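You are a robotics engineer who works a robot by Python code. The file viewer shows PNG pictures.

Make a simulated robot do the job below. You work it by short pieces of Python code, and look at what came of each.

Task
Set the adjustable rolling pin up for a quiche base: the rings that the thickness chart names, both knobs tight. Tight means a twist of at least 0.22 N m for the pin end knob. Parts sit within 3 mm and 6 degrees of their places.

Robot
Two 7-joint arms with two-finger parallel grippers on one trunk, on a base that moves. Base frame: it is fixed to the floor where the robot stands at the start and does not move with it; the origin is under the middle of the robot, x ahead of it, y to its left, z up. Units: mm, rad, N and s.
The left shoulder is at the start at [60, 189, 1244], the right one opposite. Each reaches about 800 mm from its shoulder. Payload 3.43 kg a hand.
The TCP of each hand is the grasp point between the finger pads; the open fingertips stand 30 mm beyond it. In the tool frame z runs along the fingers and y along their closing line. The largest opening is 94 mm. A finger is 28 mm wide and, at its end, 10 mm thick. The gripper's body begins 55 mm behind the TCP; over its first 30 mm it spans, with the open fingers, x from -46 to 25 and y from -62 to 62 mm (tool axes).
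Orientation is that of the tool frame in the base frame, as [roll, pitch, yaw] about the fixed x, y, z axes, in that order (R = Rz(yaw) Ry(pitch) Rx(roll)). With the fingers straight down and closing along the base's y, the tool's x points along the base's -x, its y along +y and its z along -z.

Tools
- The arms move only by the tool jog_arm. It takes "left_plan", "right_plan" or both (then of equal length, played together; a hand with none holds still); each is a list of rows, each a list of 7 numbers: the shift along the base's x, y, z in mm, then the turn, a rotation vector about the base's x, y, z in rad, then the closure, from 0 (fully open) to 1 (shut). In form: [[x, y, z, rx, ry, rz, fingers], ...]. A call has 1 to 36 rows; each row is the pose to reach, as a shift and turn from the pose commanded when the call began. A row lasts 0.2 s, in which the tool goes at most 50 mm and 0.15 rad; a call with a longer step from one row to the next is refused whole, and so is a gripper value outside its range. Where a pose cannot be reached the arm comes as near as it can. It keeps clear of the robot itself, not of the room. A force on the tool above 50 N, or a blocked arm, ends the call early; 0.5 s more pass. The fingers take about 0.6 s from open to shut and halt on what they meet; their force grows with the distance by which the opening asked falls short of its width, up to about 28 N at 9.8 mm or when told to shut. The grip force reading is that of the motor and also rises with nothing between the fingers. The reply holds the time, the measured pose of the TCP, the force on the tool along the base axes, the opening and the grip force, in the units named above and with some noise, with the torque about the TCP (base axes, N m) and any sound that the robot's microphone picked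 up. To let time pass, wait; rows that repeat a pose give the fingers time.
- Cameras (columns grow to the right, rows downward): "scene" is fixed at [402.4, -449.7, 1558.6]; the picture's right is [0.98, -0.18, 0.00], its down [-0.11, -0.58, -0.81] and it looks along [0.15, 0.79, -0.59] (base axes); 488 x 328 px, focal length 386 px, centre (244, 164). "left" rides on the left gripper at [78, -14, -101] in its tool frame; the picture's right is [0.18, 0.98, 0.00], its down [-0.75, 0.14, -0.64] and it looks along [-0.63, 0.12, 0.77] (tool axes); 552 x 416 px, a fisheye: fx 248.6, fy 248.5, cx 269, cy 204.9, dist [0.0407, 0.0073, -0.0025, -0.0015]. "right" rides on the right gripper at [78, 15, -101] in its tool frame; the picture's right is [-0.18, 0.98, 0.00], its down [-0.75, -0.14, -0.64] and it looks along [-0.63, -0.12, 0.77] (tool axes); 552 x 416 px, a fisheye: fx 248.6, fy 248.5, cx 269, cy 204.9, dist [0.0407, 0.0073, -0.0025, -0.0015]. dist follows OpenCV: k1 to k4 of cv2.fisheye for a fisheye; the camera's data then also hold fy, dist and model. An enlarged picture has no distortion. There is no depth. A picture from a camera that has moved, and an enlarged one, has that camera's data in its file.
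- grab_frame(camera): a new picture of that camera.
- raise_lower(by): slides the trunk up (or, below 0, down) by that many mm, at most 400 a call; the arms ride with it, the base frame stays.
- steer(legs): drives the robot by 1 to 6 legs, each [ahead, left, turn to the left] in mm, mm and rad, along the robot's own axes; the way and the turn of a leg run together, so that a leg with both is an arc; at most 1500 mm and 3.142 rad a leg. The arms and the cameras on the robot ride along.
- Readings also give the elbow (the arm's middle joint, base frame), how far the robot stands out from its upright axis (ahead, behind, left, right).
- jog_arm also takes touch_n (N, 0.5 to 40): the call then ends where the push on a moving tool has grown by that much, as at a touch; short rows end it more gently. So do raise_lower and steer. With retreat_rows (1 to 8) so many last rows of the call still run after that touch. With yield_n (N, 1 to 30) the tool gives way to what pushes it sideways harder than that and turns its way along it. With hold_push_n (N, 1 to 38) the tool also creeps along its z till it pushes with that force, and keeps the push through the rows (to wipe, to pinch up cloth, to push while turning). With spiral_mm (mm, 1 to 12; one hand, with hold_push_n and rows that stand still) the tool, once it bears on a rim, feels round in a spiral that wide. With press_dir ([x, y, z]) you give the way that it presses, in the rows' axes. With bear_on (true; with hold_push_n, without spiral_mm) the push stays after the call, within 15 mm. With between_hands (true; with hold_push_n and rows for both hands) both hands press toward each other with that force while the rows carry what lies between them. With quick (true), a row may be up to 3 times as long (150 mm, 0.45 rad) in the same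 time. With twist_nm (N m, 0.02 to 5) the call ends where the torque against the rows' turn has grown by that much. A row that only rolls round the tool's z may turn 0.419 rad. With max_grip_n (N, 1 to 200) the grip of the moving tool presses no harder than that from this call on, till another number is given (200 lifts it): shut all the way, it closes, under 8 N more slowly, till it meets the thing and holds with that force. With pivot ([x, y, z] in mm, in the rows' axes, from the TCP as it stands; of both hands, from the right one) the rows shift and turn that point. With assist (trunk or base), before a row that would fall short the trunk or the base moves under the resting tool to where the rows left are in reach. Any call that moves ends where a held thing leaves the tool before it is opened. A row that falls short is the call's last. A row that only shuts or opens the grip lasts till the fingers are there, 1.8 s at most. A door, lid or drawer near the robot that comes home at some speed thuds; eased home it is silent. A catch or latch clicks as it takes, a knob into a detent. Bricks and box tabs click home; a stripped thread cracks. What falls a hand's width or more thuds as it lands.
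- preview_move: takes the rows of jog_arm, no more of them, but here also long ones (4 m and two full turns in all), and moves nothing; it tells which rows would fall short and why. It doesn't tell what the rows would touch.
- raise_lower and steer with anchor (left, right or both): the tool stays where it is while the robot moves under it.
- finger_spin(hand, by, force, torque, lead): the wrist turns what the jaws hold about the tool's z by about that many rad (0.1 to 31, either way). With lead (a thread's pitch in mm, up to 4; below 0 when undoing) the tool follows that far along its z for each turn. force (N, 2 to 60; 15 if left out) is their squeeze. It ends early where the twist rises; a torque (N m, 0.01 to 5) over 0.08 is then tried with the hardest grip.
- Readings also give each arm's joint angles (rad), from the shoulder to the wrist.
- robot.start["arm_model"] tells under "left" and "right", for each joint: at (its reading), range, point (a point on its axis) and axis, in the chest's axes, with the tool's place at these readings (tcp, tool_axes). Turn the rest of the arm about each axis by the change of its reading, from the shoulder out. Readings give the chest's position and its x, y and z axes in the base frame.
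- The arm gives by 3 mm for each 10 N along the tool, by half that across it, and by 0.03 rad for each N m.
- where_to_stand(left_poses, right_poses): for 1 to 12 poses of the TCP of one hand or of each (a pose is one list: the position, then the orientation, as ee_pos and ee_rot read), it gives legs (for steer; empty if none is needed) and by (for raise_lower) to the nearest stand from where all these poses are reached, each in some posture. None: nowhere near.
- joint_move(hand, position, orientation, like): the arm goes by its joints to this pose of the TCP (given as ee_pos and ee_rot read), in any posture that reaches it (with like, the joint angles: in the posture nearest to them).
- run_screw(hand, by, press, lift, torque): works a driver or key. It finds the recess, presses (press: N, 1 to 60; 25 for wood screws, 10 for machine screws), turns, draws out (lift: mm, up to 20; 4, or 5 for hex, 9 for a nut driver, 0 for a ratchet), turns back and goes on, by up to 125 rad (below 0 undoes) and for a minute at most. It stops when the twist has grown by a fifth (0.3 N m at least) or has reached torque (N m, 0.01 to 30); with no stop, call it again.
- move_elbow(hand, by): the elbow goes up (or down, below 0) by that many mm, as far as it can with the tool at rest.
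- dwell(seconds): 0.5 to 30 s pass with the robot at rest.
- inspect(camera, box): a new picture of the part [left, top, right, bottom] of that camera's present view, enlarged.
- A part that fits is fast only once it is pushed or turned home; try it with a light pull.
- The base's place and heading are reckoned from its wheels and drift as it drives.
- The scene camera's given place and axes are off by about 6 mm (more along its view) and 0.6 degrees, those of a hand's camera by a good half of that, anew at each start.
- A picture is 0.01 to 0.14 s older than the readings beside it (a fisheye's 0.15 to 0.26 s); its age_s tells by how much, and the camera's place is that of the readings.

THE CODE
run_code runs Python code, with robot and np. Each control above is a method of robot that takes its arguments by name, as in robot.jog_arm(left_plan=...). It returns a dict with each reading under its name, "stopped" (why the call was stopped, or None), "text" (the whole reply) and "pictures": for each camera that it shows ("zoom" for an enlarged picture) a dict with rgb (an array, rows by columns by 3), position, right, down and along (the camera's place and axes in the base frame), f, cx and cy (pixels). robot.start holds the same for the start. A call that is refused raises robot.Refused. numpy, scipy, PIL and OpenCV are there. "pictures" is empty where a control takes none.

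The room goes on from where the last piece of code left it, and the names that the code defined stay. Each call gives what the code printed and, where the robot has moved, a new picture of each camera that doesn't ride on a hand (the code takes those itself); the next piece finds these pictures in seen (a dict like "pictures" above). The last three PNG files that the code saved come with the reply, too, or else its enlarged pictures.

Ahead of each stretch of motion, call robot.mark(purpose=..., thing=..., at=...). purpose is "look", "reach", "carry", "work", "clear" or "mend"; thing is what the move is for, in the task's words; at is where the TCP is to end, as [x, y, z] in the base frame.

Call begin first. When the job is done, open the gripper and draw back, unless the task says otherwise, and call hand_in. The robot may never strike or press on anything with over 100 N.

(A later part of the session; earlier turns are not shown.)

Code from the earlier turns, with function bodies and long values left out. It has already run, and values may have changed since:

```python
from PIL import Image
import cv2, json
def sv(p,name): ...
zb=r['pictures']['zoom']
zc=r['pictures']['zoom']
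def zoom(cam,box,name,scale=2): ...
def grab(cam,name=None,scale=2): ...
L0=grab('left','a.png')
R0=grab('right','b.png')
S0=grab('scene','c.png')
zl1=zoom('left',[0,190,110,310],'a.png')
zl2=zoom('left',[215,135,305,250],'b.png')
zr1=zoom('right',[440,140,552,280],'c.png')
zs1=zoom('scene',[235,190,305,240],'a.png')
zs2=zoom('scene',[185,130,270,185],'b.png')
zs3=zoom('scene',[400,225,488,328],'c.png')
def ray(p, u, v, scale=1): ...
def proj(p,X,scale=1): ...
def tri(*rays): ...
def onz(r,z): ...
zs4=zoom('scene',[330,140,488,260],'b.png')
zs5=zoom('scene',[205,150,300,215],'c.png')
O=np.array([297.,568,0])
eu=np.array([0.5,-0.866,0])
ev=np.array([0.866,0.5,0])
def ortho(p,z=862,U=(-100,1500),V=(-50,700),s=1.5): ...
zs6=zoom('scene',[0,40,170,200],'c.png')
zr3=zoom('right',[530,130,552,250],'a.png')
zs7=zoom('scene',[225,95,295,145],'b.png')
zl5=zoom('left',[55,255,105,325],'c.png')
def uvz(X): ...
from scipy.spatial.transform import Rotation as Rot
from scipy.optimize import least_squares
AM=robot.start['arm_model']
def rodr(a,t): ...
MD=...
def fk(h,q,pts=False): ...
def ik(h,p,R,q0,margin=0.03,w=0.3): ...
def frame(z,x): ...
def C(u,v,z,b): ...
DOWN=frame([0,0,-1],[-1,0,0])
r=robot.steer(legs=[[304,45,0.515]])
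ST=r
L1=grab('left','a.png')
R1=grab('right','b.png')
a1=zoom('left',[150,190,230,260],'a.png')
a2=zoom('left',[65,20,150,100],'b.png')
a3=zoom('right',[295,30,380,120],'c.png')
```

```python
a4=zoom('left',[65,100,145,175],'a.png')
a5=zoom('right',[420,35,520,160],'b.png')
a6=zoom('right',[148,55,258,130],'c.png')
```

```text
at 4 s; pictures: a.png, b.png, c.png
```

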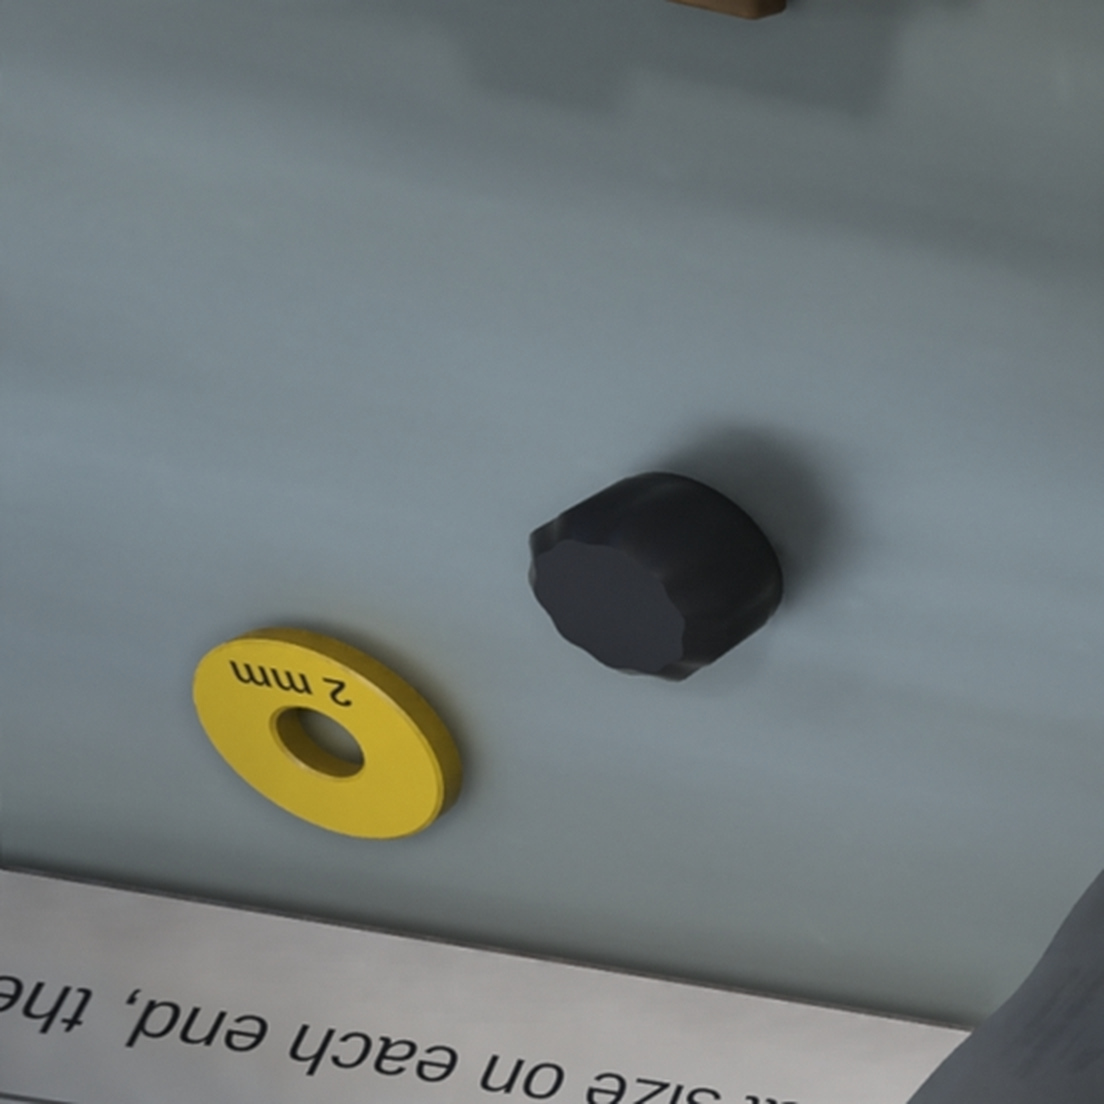

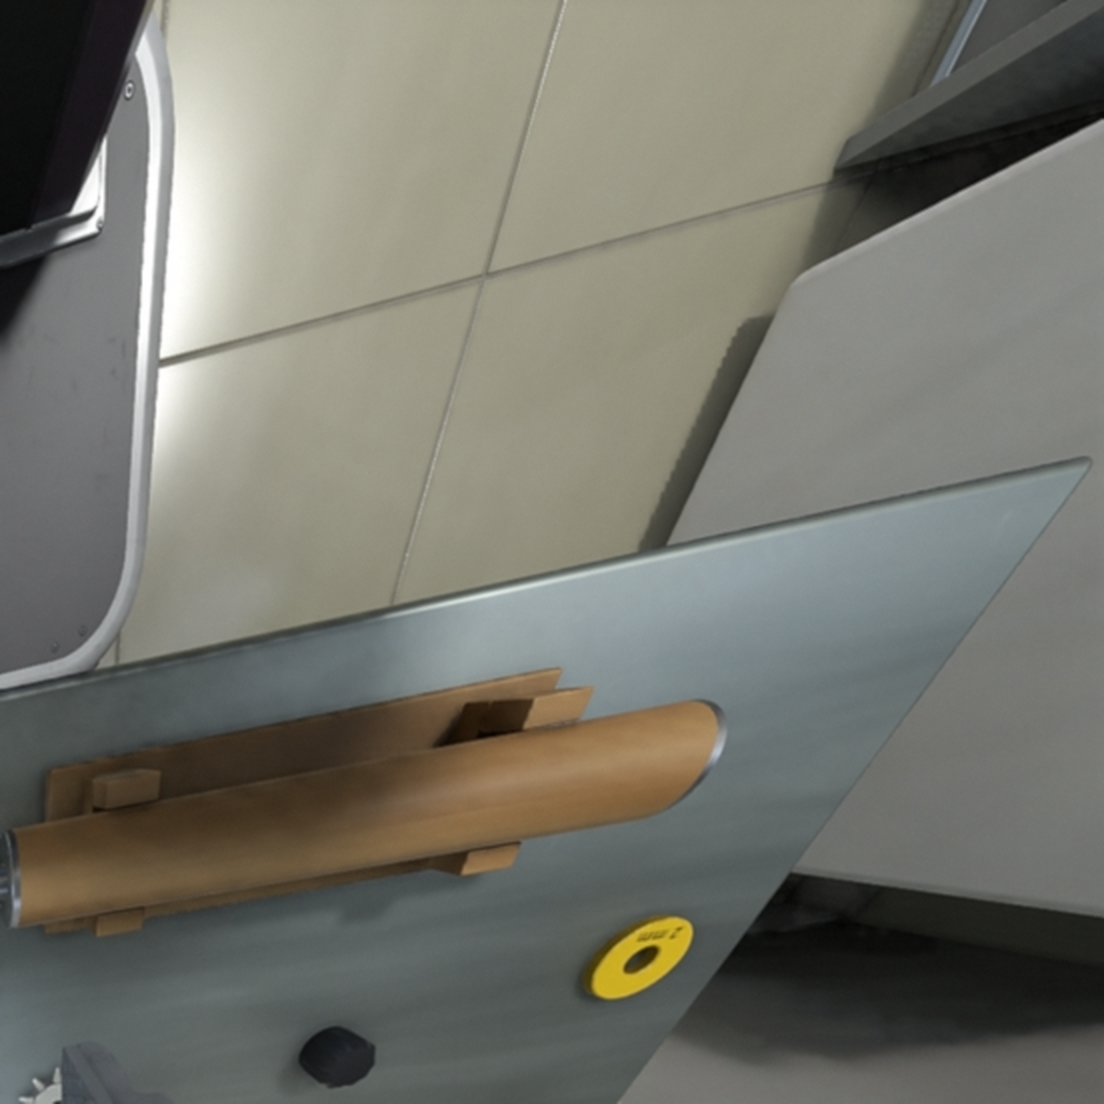

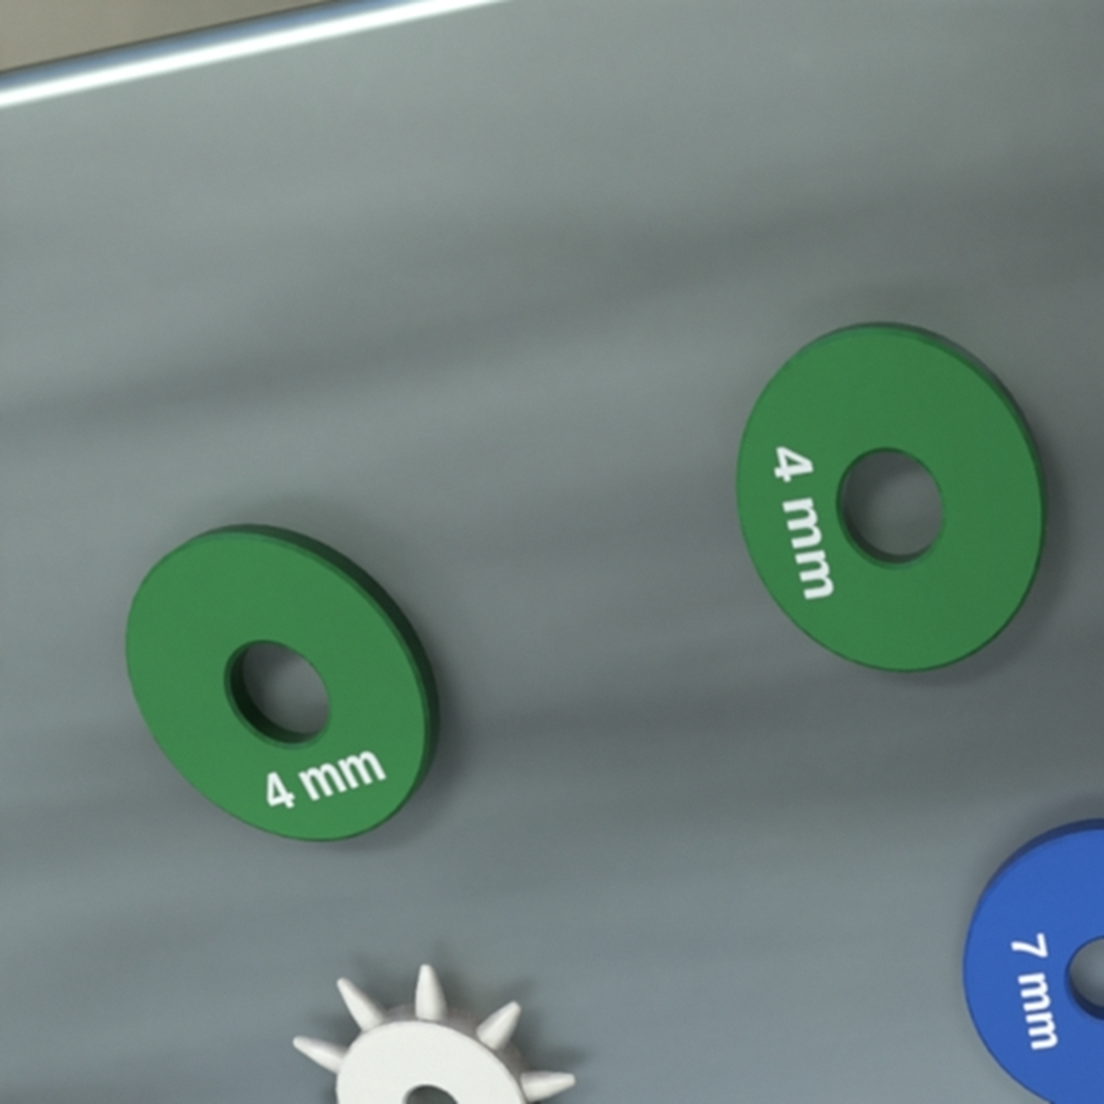

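```python
def RM(r,h): return Rot.from_euler('xyz',r[h+'_ee_rot']).as_matrix()
# obs: (point name, camera, stand, picture, u, v, scale)
OBS=[]
def ob(name,*items):
    for it in items:
        p,u,v=it[:3]; OBS.append((name,)+TAG[id(p)]+(p,u,v,it[3] if len(it)>3 else 2))
TAG={}
def tag(cam,st,*ps):
    for p in ps: TAG[id(p)]=(cam,st)
tag('scene',-1,S0,zs1,zs2,zs3,zs4,zs5,zs6,zs7,zb,zc);tag('left',0,L0,zl1,zl2,zl5);tag('right',0,R0,zr1,zr3);tag('left',1,L1,a1,a2,a4);tag('right',1,R1,a3,a5,a6)
ob('pL1',(a2,403,392),(a5,536,697),(zl2,133,348),(zs2,208,526))
ob('pL2',(a2,543,428),(a5,594,687),(zl2,278,306),(zs2,153,482))
ob('pL3',(a2,560,501),(a5,582,718),(zl2,304,364),(zs2,188,466))
ob('pL4',(a2,424,464),(a5,526,728),(zl2,164,405),(zs2,243,510))
ob('pR1',(a3,675,239),(zs1,158,265),(zr1,354,503))
ob('pR2',(a3,866,203),(zs1,79,198),(zr1,437,471))
ob('pR3',(a3,856,303),(zs1,121,175),(zr1,437,488))
ob('pR4',(a3,669,340),(zs1,200,241),(zr1,356,519))
ob('pLb3',(a2,657,839),(a5,513,867),(zl2,439,646),(zs2,380,378))
ob('pLb4',(a2,538,812),(a5,461,875),(zl2,310,680),(zs2,437,421))
ob('pRb3',(a3,798,777),(zs1,352,51))
ob('pRb4',(a3,636,805),(zs1,430,111))
ob('brass1',(a3,200,1009),(zs1,768,357),(zr1,128,639),(L1,36,181))
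ob('knob1',(a4,608,606),(a5,349,1063),(zs2,800,317),(zl2,542,1020),(zr3,583,708))
ob('yL',(a5,641,959),(L1,382,252),(zs2,316,161))
ob('yR',(a4,316,743),(zr1,526,653),(zs5,863,190))
ob('g1',(a6,891,508),(zc,87.5,177.5,1),(zl1,990,310))
ob('g2',(a6,277,694),(zs3,77,393),(zl1,829,375))
ob('tipR',(a3,172,629),(zs1,534,386),(zr1,157,624))
ob('tipL',(a2,957,733),(zl2,773,370))
ob('corner',(a5,1092,458),(L1,488,43),(L0,727,178),(zs6,624,485))
ob('brass2',(zs3,470,398),(zl5,601,114),(R1,288,323))
ob('chartBL',(zs7,426,507),(zr3,1027,668),(R1,940,367))
ob('chartBR',(zs4,251,309),(L1,53,329),(R1,583,411),(zr1,86,829))
ob('chartTL',(S0,584,97),(R1,1000,630))
def camfix(p,cam,st,X):
    # returns corrected (position, rotation applied to world directions), expressed in the frame of stand 1
    e=X[cam]; A=np.stack([p['right'],p['down'],p['along']],1)
    dR=A@Rot.from_rotvec(e[3:]).as_matrix()@np.linalg.inv(A); o=p['position']+A@e[:3]
    key={-1:0}.get(st,st)
    if ('st',key) in X:
        b=X[('st',key)]; Rz=Rot.from_rotvec([0,0,b[2]]).as_matrix(); o=Rz@o+np.array([b[0],b[1],0]); dR=Rz@dR
    return o,dR
def BA(stands=(0,),extra=None):
    names=sorted({o[0] for o in OBS}); rays=[ray(o[3],o[4],o[5],o[6]) for o in OBS]
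    P0=np.array([tri(*[r for r,o in zip(rays,OBS) if o[0]==n])[0] for n in names])
    ns=len(stands)
    def un(x):
        X={'scene':x[0:6],'left':x[6:12],'right':x[12:18]}
        for i,s in enumerate(stands): X[('st',s)]=x[18+3*i:21+3*i]
        return X,dict(zip(names,x[18+3*ns:].reshape(-1,3)))
    sg=np.r_[[4,4,7],[.007]*3,([2,2,3]+[.004]*3)*2,[6,6,.01]*ns]
    def f(x):
        X,P=un(x);res=[x[:len(sg)]/sg]
        for (o,d),b in zip(rays,OBS):
            oo,dR=camfix(b[3],b[1],b[2],X); w=P[b[0]]-oo; n=np.linalg.norm(w)
            res.append(np.cross(w,dR@d)/np.hypot(0.4,n*1.0/b[3]['f']))
        if extra: res.append(extra(X,P))
        return np.concatenate(res)
    s=least_squares(f,np.r_[np.zeros(len(sg)),P0.ravel()],x_scale='jac',loss='soft_l1')
    X,P=un(s.x); print('cost',s.cost,'n',len(OBS)); 
    cov=np.linalg.inv(s.jac.T@s.jac); print('sd',np.sqrt(np.diag(cov))[:len(sg)+3])
    return X,P
X,P=BA()
for k,v in X.items(): print(k,np.round(v,4).tolist())
for k,v in P.items(): print(k,v.round(1),uvz(v).round(1))
b1=zoom('left',[150,120,215,185],'a.png');b2=zoom('left',[315,150,385,220],'b.png')
```

```text
cost 14.327662162090128 n 82
sd [3.407 2.949 4.459 0.003 0.004 0.004 1.925 1.86  3.193 0.003 0.004 0.003
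 1.933 1.652 3.106 0.004 0.003 0.003 2.095 2.414 0.003 2.979 2.141 3.984]
scene [1.6525, 0.2236, -3.6099, 0.0005, -0.0055, 0.0052]
left [-0.0364, -0.6638, 2.0457, 0.0028, 0.0038, -0.0021]
right [0.5434, 0.0404, -4.2209, -0.0037, -0.0033, 0.003]
('st', 0) [5.708, 8.4779, -0.0048]
brass1 [648.5 220.8 879.2] [476.4 130.8 879.2]
brass2 [827.  -25.5 880.4] [778.9 162.3 880.4]
chartBL [644.6 636.4 872.8] [114.6 335.2 872.8]
chartBR [842.3 271.8 871.3] [529.2 324.2 871.3]
chartTL [ 778.   713.3 1128. ] [ 114.6  489.2 1128. ]
corner [302.2 570.6 865.5] [  0.3   5.8 865.5]
g1 [641.   99.9 876.3] [577.4  63.9 876.3]
g2 [705.3   3.9 875.5] [692.7  71.6 875.5]
knob1 [607.  470.7 897.6] [239.3 219.8 897.6]
pL1 [446.3 384.9 919.4] [233.2  37.7 919.4]
pL2 [435.3 405.3 919. ] [210.1  38.4 919. ]
pL3 [444.4 409.9 919.2] [210.6  48.6 919.2]
pL4 [455.3 389.8 919.5] [233.5  47.9 919.5]
pLb3 [494.3 436.7 919.2] [212.3 105.2 919.2]
pLb4 [505.5 416.5 919. ] [235.5 104.8 919. ]
pR1 [531.2 227.2 918.6] [412.2  32.4 918.6]
pR2 [520.2 248.1 918.5] [388.7  33.3 918.5]
pR3 [529.2 253.3 918.1] [388.6  43.7 918.1]
pR4 [540.3 232.6 918.1] [412.1  43.  918.1]
pRb3 [579.6 280.  917.8] [390.7 100.7 917.8]
pRb4 [590.4 259.3 918.4] [414.   99.7 918.4]
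tipL [433.4 479.1 918. ] [145.1  73.7 918. ]
tipR [592.  185.2 916.6] [479.   64.  916.6]
yL [496.2 604.6 874.7] [ 67.8 190.8 874.7]
yR [702.4 421.4 874.9] [329.6 277.8 874.9]
at 4 s; pictures: a.png, b.png
```

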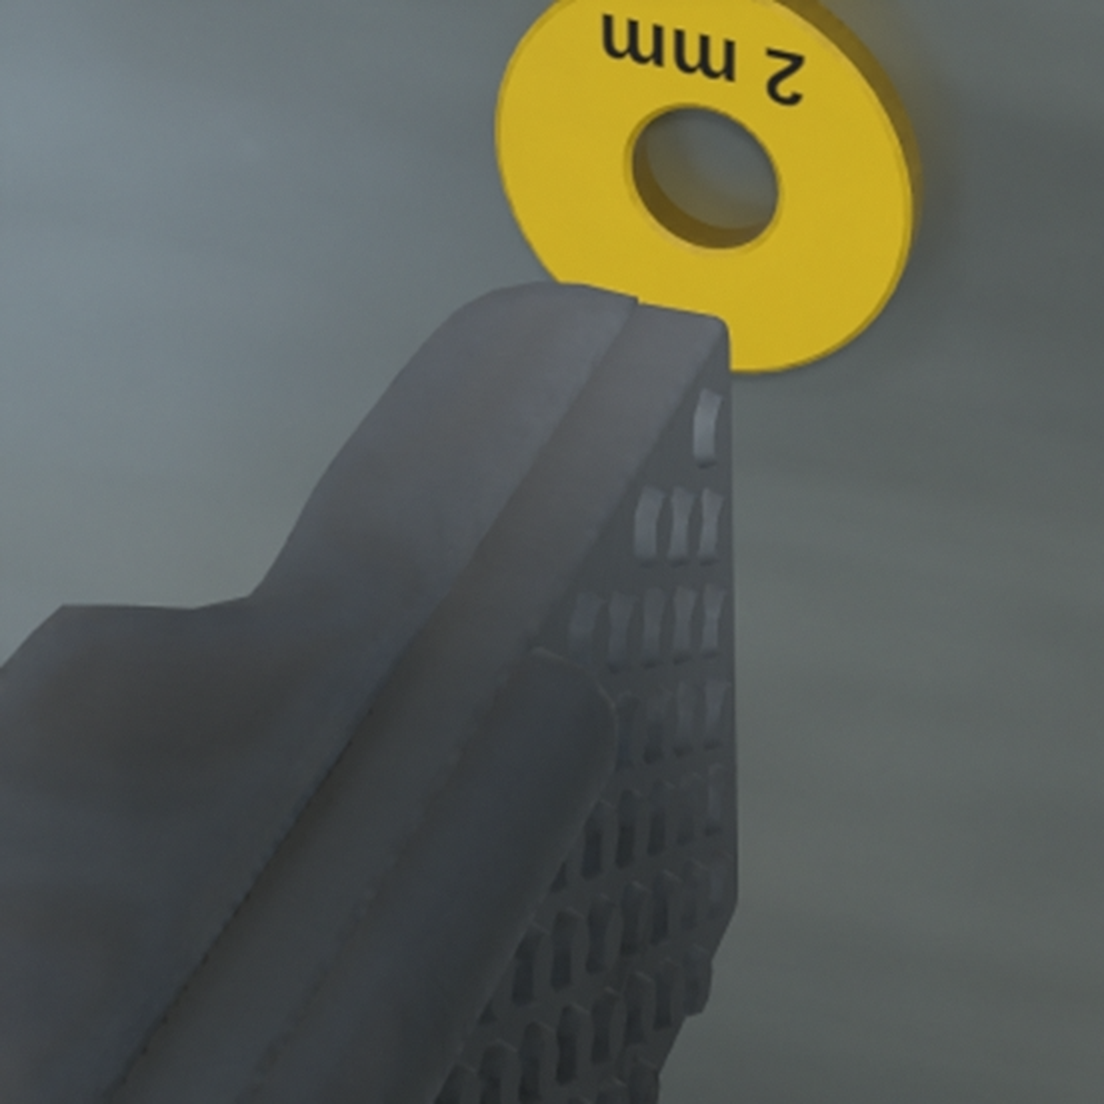

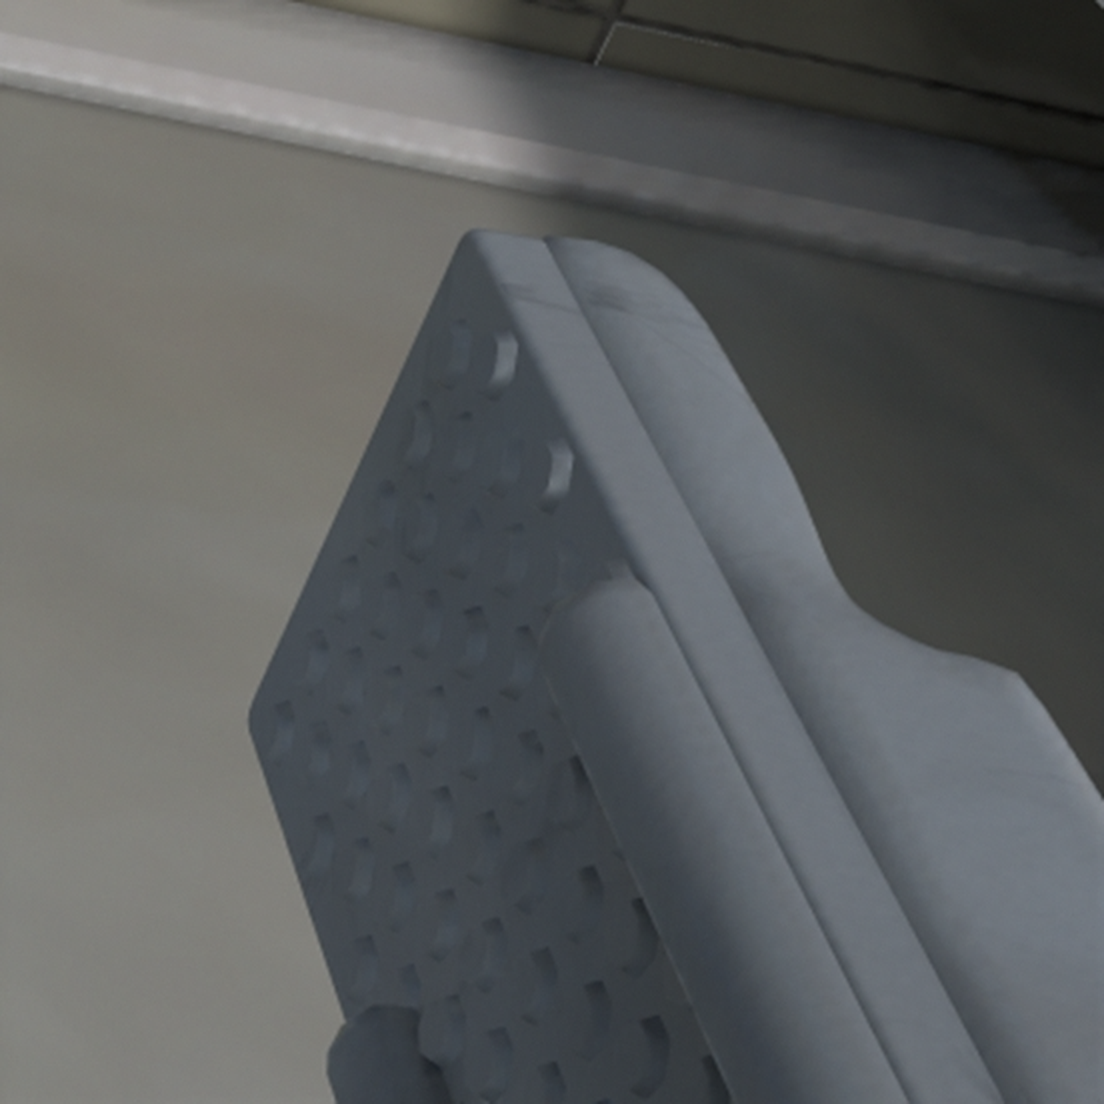

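```python
b3=zoom('right',[160,150,225,215],'a.png');b4=zoom('right',[320,120,390,190],'b.png')
```

```text
at 4 s; pictures: a.png, b.png
```

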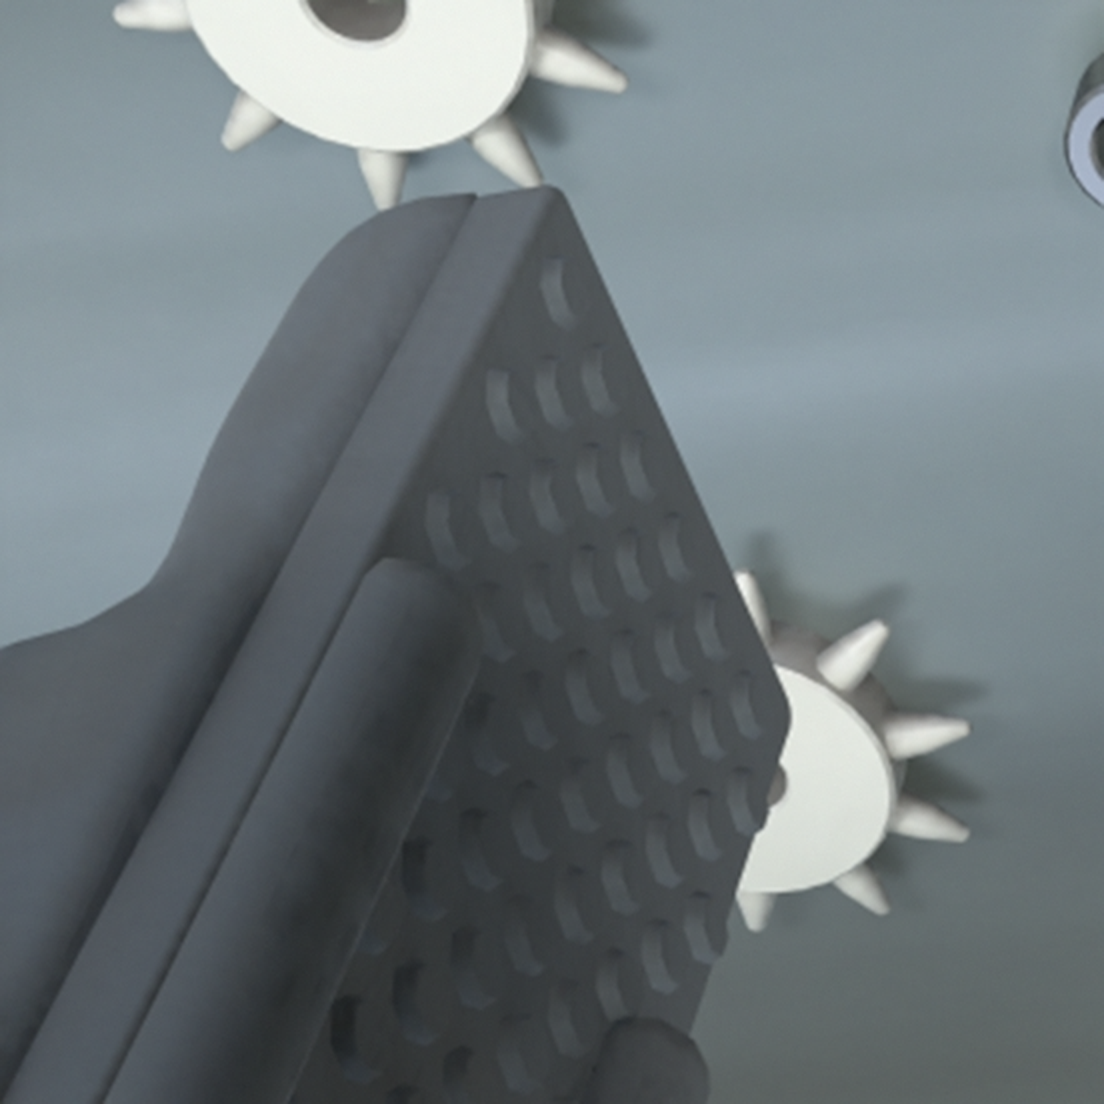

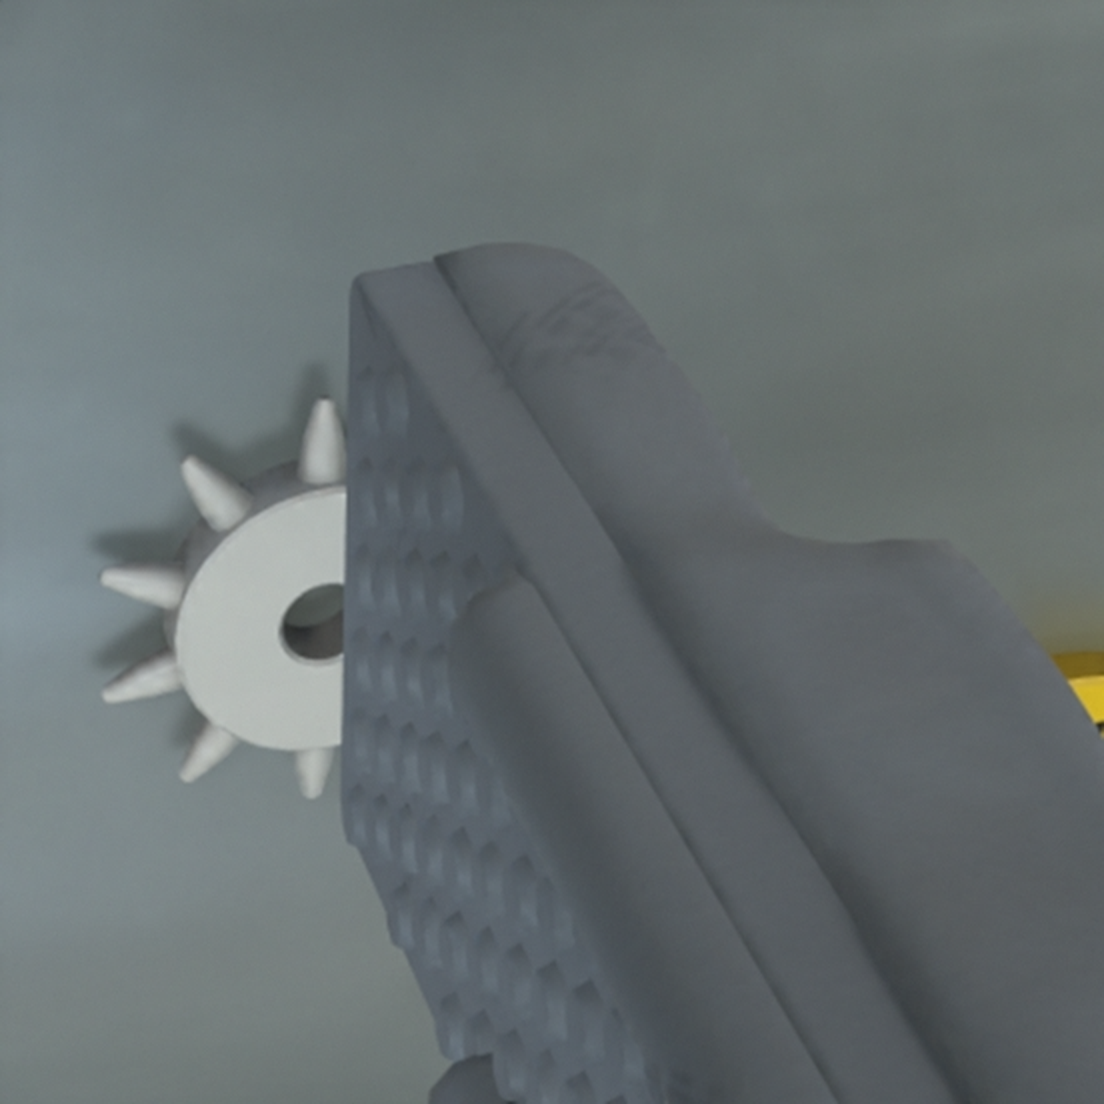

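```python
FC=[('left',b1,728,315,1,-1),('left',b1,739,905,-1,-1),('left',b2,469,224,1,1),('left',b2,246,722,-1,1),
    ('right',b3,559,181,1,-1),('right',b3,794,717,-1,-1),('right',b4,351,274,1,1),('right',b4,342,836,-1,1)]
for h,p,u,v,sx,sy in FC:
    R=RM(ST,h);t=np.array(ST[h+'_ee_pos']);o,d=ray(p,u,v,2);o=R.T@(o-t);d=R.T@d
    print(h,sx,sy,'z=30:',o+d*(30-o[2])/d[2],' y=47:',o+d*(47*sy-o[1])/d[1])
def extra(X,P):
    res=[]
    for h,p,u,v,sx,sy in FC:
        R=RM(ST,h);t=np.array(ST[h+'_ee_pos']);o,d=ray(p,u,v,2);oo,dR=camfix(p,h,1,X)
        res.append(np.cross(t+R@np.array([14*sx,47*sy,30])-oo,dR@d)/0.7)
    zs=np.array([P[k][2] for k in ('g1','g2','yL','yR')]);res.append((zs-zs.mean())/0.2)
    res.append([(P['tipL'][2]-P['tipR'][2])/0.3])
    return np.concatenate(res)
X,P=BA(extra=extra)
print(extra(X,P).round(2))
for k,v in X.items(): print(k,np.round(v,4).tolist())
for k,v in P.items(): print(k,v.round(1),uvz(v).round(1))
```

```text
left 1 -1 z=30: [ 14.687 -48.66   30.   ]  y=47: [ 17.854 -47.     23.47 ]
left -1 -1 z=30: [-12.645 -48.754  30.   ]  y=47: [ -7.876 -47.     23.118]
left 1 1 z=30: [14.133 45.812 30.   ]  y=47: [12.882 47.    32.557]
left -1 1 z=30: [-13.362  45.774  30.   ]  y=47: [-15.206  47.     32.64 ]
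right 1 -1 z=30: [ 15.119 -44.356  30.   ]  y=47: [ 12.378 -47.     35.804]
right -1 -1 z=30: [-11.345 -44.455  30.   ]  y=47: [-15.106 -47.     35.579]
right 1 1 z=30: [14.75  47.472 30.   ]  y=47: [15.668 47.    28.068]
right -1 1 z=30: [-12.93   47.413  30.   ]  y=47: [-11.768  47.     28.307]
cost 18.384682918295436 n 82
sd [3.155 2.713 2.977 0.003 0.003 0.003 0.612 0.682 1.038 0.003 0.003 0.002
 0.562 0.772 1.11  0.004 0.002 0.002 1.505 1.701 0.003 1.328 0.874 2.184]
[ 0.21 -0.3   0.11 -0.26  0.75 -0.1   0.02 -0.47 -0.29 -0.35  0.35  0.13
 -0.01  0.31 -0.06 -0.63  0.85 -0.57  0.64 -0.11  0.14  0.78 -0.65  0.01
  0.12  0.03 -0.07 -0.08  0.1 ]
scene [3.5912, 1.1075, -5.4509, 0.0016, -0.0054, 0.0038]
left [0.5384, 1.103, 1.8205, 0.0043, 0.0053, -0.0032]
right [-0.7863, 1.1105, -3.1698, -0.0052, -0.0019, 0.0017]
('st', 0) [5.7114, 6.8138, -0.0033]
brass1 [650.9 220.7 878.4] [477.7 132.8 878.4]
brass2 [830.7 -25.8 879.4] [781.1 165.3 879.4]
chartBL [646.5 639.3 871.3] [113.  338.3 871.3]
chartBR [845.3 272.4 870.7] [530.1 327.  870.7]
chartTL [ 780.1  716.5 1127.9] [ 113.   492.6 1127.9]
corner [302.4 571.5 863.9] [ -0.3   6.4 863.9]
g1 [644.   99.5 874.3] [579.2  66.2 874.3]
g2 [708.4   3.3 874.3] [694.7  74.  874.3]
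knob1 [608.7 471.6 896.7] [239.3 221.7 896.7]
pL1 [447.7 384.8 918.5] [234.   38.9 918.5]
pL2 [436.6 405.3 918. ] [210.7  39.6 918. ]
pL3 [445.7 410.  918.3] [211.2  49.8 918.3]
pL4 [456.7 389.8 918.7] [234.2  49.1 918.7]
pLb3 [495.7 437.1 918.3] [212.7 106.7 918.3]
pLb4 [507.  416.8 918.2] [236.  106.2 918.2]
pR1 [533.2 226.9 917.7] [413.5  34.  917.7]
pR2 [522.1 247.8 917.5] [389.8  34.9 917.5]
pR3 [531.1 253.1 917.2] [389.8  45.3 917.2]
pR4 [542.4 232.3 917.2] [413.4  44.7 917.2]
pRb3 [581.6 279.9 917.1] [391.8 102.4 917.1]
pRb4 [592.5 259.2 917.6] [415.2 101.5 917.6]
tipL [434.9 479.7 916.1] [145.5  75.3 916.1]
tipR [594.2 184.7 916.1] [480.5  65.7 916.1]
yL [497.2 605.3 874.3] [ 67.8 192.  874.3]
yR [704.5 422.3 874.3] [329.9 280.1 874.3]
at 4 s; pictures: none, as the robot has not moved
```

```python
def fix(p,cam,st=1):
    o,dR=camfix(p,cam,st,X); q=dict(p); q['position']=o
    for k in ('right','down','along'): q[k]=dR@p[k]
    return q
def circ(c,n,r,N=72):
    n=np.array(n,float);n/=np.linalg.norm(n);a=np.cross(n,[0.3,0.5,0.1]);a/=np.linalg.norm(a);b=np.cross(n,a)
    t=np.linspace(0,2*np.pi,N,endpoint=False);return np.array(c)+r*(np.cos(t)[:,None]*a+np.sin(t)[:,None]*b)
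def overlay(p,curves,name,scale=2,crop=None,gamma=1.0):
    im=cv2.resize(p['rgb'],None,fx=scale,fy=scale,interpolation=cv2.INTER_LANCZOS4)
    im=(255*(im/255.)**gamma).astype(np.uint8)
    cols=[(255,0,0),(255,255,0),(0,255,255),(255,0,255),(255,255,255),(255,128,0)]
    for i,c in enumerate(curves):
        for u,v in np.atleast_2d(proj(p,c,scale)): cv2.circle(im,(int(round(u)),int(round(v))),1,cols[i%6],-1)
    if crop: im=im[crop[1]:crop[3],crop[0]:crop[2]]
    Image.fromarray(im).save(name)
Z=np.array([0,0,1.])
ax=P['tipR']-P['tipL'];Lp=np.linalg.norm(ax);ax/=Lp;print(Lp,ax,np.degrees(np.arctan2(ax[1],ax[0])))
T=P['tipR']
overlay(fix(a3,'right'),[circ(T-ax*1.5,ax,4),circ(T-ax*11,ax,6.5),circ(T-ax*12.5,ax,8),circ(T-ax*19,ax,8),circ(T-ax*19.5,ax,22.5),circ(T-ax*23,ax,22.5)],'a.png',scale=5,crop=(350,950,1100,2000))
K=P['knob1']
overlay(fix(a4,'left'),[circ(K,Z,13.5),circ(K-5*Z,Z,17),circ(K-30*Z,Z,16),circ(P['yR'],Z,24.5),circ(P['yR']-8*Z,Z,24.5),circ(P['yR'],Z,8.5)],'b.png',scale=3,crop=(250,650,1250,1300),gamma=.6)
overlay(fix(a6,'right'),[circ(P['g1'],Z,26.5),circ(P['g1'],Z,8.5),circ(P['g2'],Z,26.5),circ(P['g2'],Z,8.5),circ(P['g2']-8*Z,Z,26.5)],'c.png')
f1=fix(a1,'left')
pts=np.array([onz(ray(f1,u,v,2),866) for u,v in [(545,580),(570,559),(605,550),(645,556),(685,575),(712,607)]])
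s=least_squares(lambda c:np.linalg.norm(pts[:,:2]-c,axis=1)-16,pts[:,:2].mean(0)+12*ev[:2]);K2=np.r_[s.x,896.7];print(K2,uvz(K2),s.fun)
print('chart base edge',uvz(onz(ray(f1,358,600,2),868)),'table edge',uvz(onz(ray(f1,925,680,2),866)))
print('wall',uvz(onz(ray(fix(L1,'left'),560,265,2),0)))
```

```text
335.1999829845072 [ 0.475 -0.88  -0.   ] -61.63122928114603
[733.167 746.152 896.7  ] [ 63.804 466.796 896.7  ] [ 0.458 -0.008  0.08  -0.293 -0.072  0.578]
chart base edge [114.652 471.79  868.   ] table edge [  5.699 476.464 866.   ]
wall [-200.324  531.099    0.   ]
at 4 s; pictures: a.png, b.png, c.png
```

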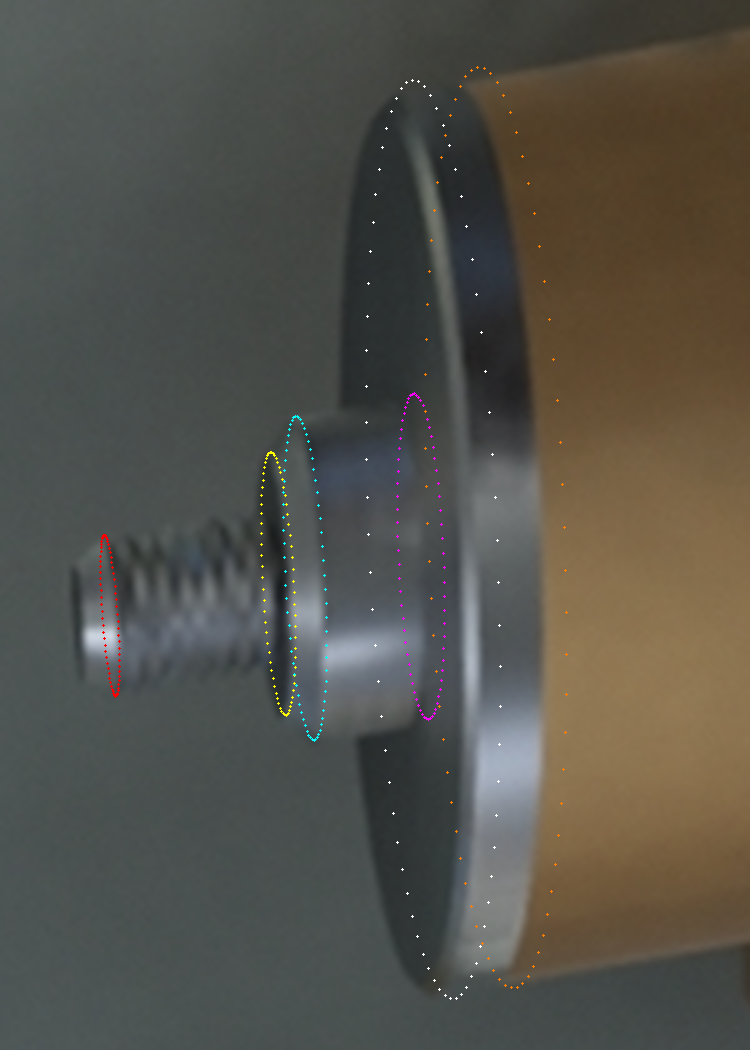

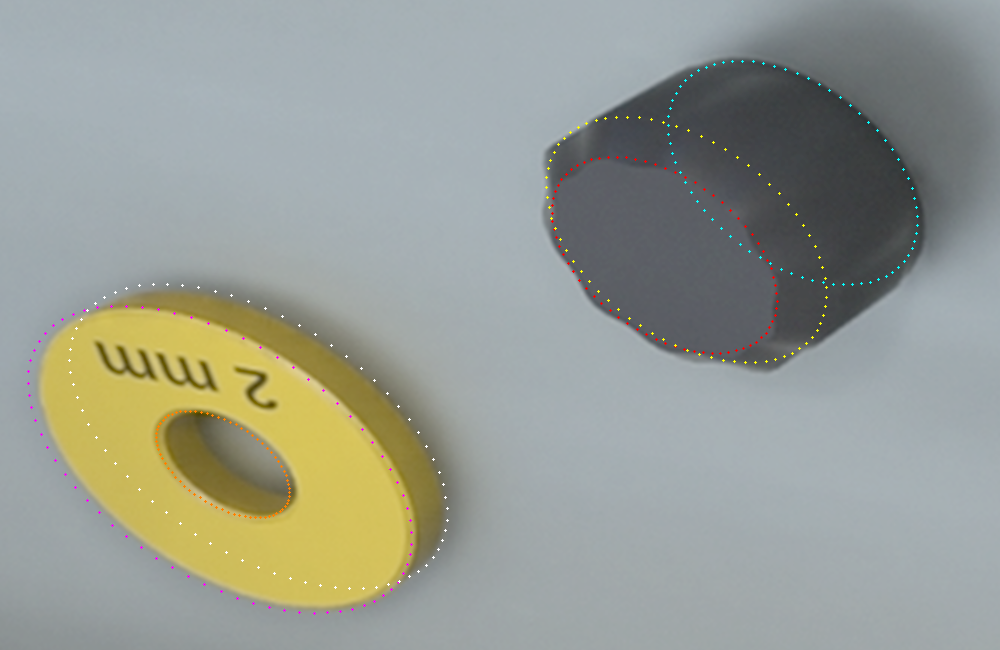

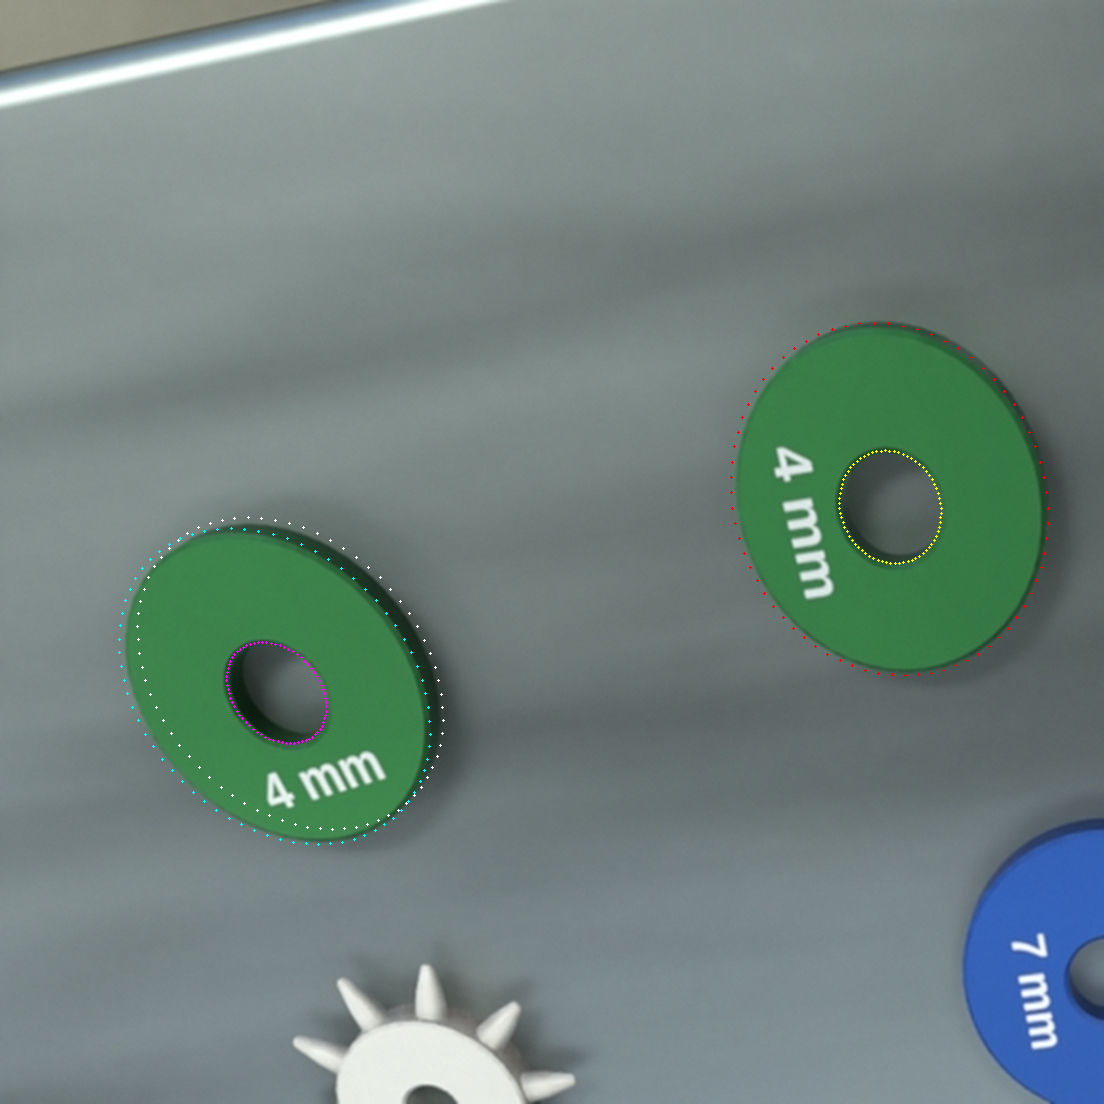

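```python
zg=zoom('scene',[245,20,350,175],'c.png')
def boxedges(x0,x1,y0,y1,z0,z1,n=25):
    t=np.linspace(0,1,n);out=[]
    for a in (0,1):
        for b in (0,1):
            out+= [np.stack([x0+(x1-x0)*t,0*t+(y0,y1)[a],0*t+(z0,z1)[b]],1),np.stack([0*t+(x0,x1)[a],y0+(y1-y0)*t,0*t+(z0,z1)[b]],1),np.stack([0*t+(x0,x1)[a],0*t+(y0,y1)[b],z0+(z1-z0)*t],1)]
    return np.concatenate(out)
R=RM(ST,'right');t=np.array(ST['right_ee_pos'])
cs=[boxedges(-25,25,-62,62,-105,-55),circ([0,0,-135],Z,40),circ([0,0,-205],[0,1,0],40),boxedges(63,93,0,30,-125,-95),boxedges(-14,14,47,57,-40,30),boxedges(-14,14,-57,-47,-40,30)]
overlay(fix(zg,'scene',-1),[c@R.T+t for c in cs],'a.png',scale=3,crop=(350,0,1150,984))
Rl=RM(ST,'left');tl=np.array(ST['left_ee_pos'])
for px in [(640,580),(540,635)]:
    o,d=ray(fix(b2,'left'),*px,2);o=Rl.T@(o-tl);d=Rl.T@d;print(o+d*(47-o[1])/d[1],o+d*(44-o[1])/d[1])
def W(u,v,z): return O+u*eu+v*ev+z*Z
S1=grab('scene')
overlay(fix(S1,'scene',-1),[np.array([W(u,v,z) for u in range(150,481,5)]) for v,z in [(70,1020),(130,1020),(180,1020)]],'b.png')
```

```text
[13.043 47.     4.542] [16.147 44.    -0.604]
[ 6.994 47.     9.255] [10.394 44.     3.879]
at 4 s; pictures: c.png, a.png, b.png
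```

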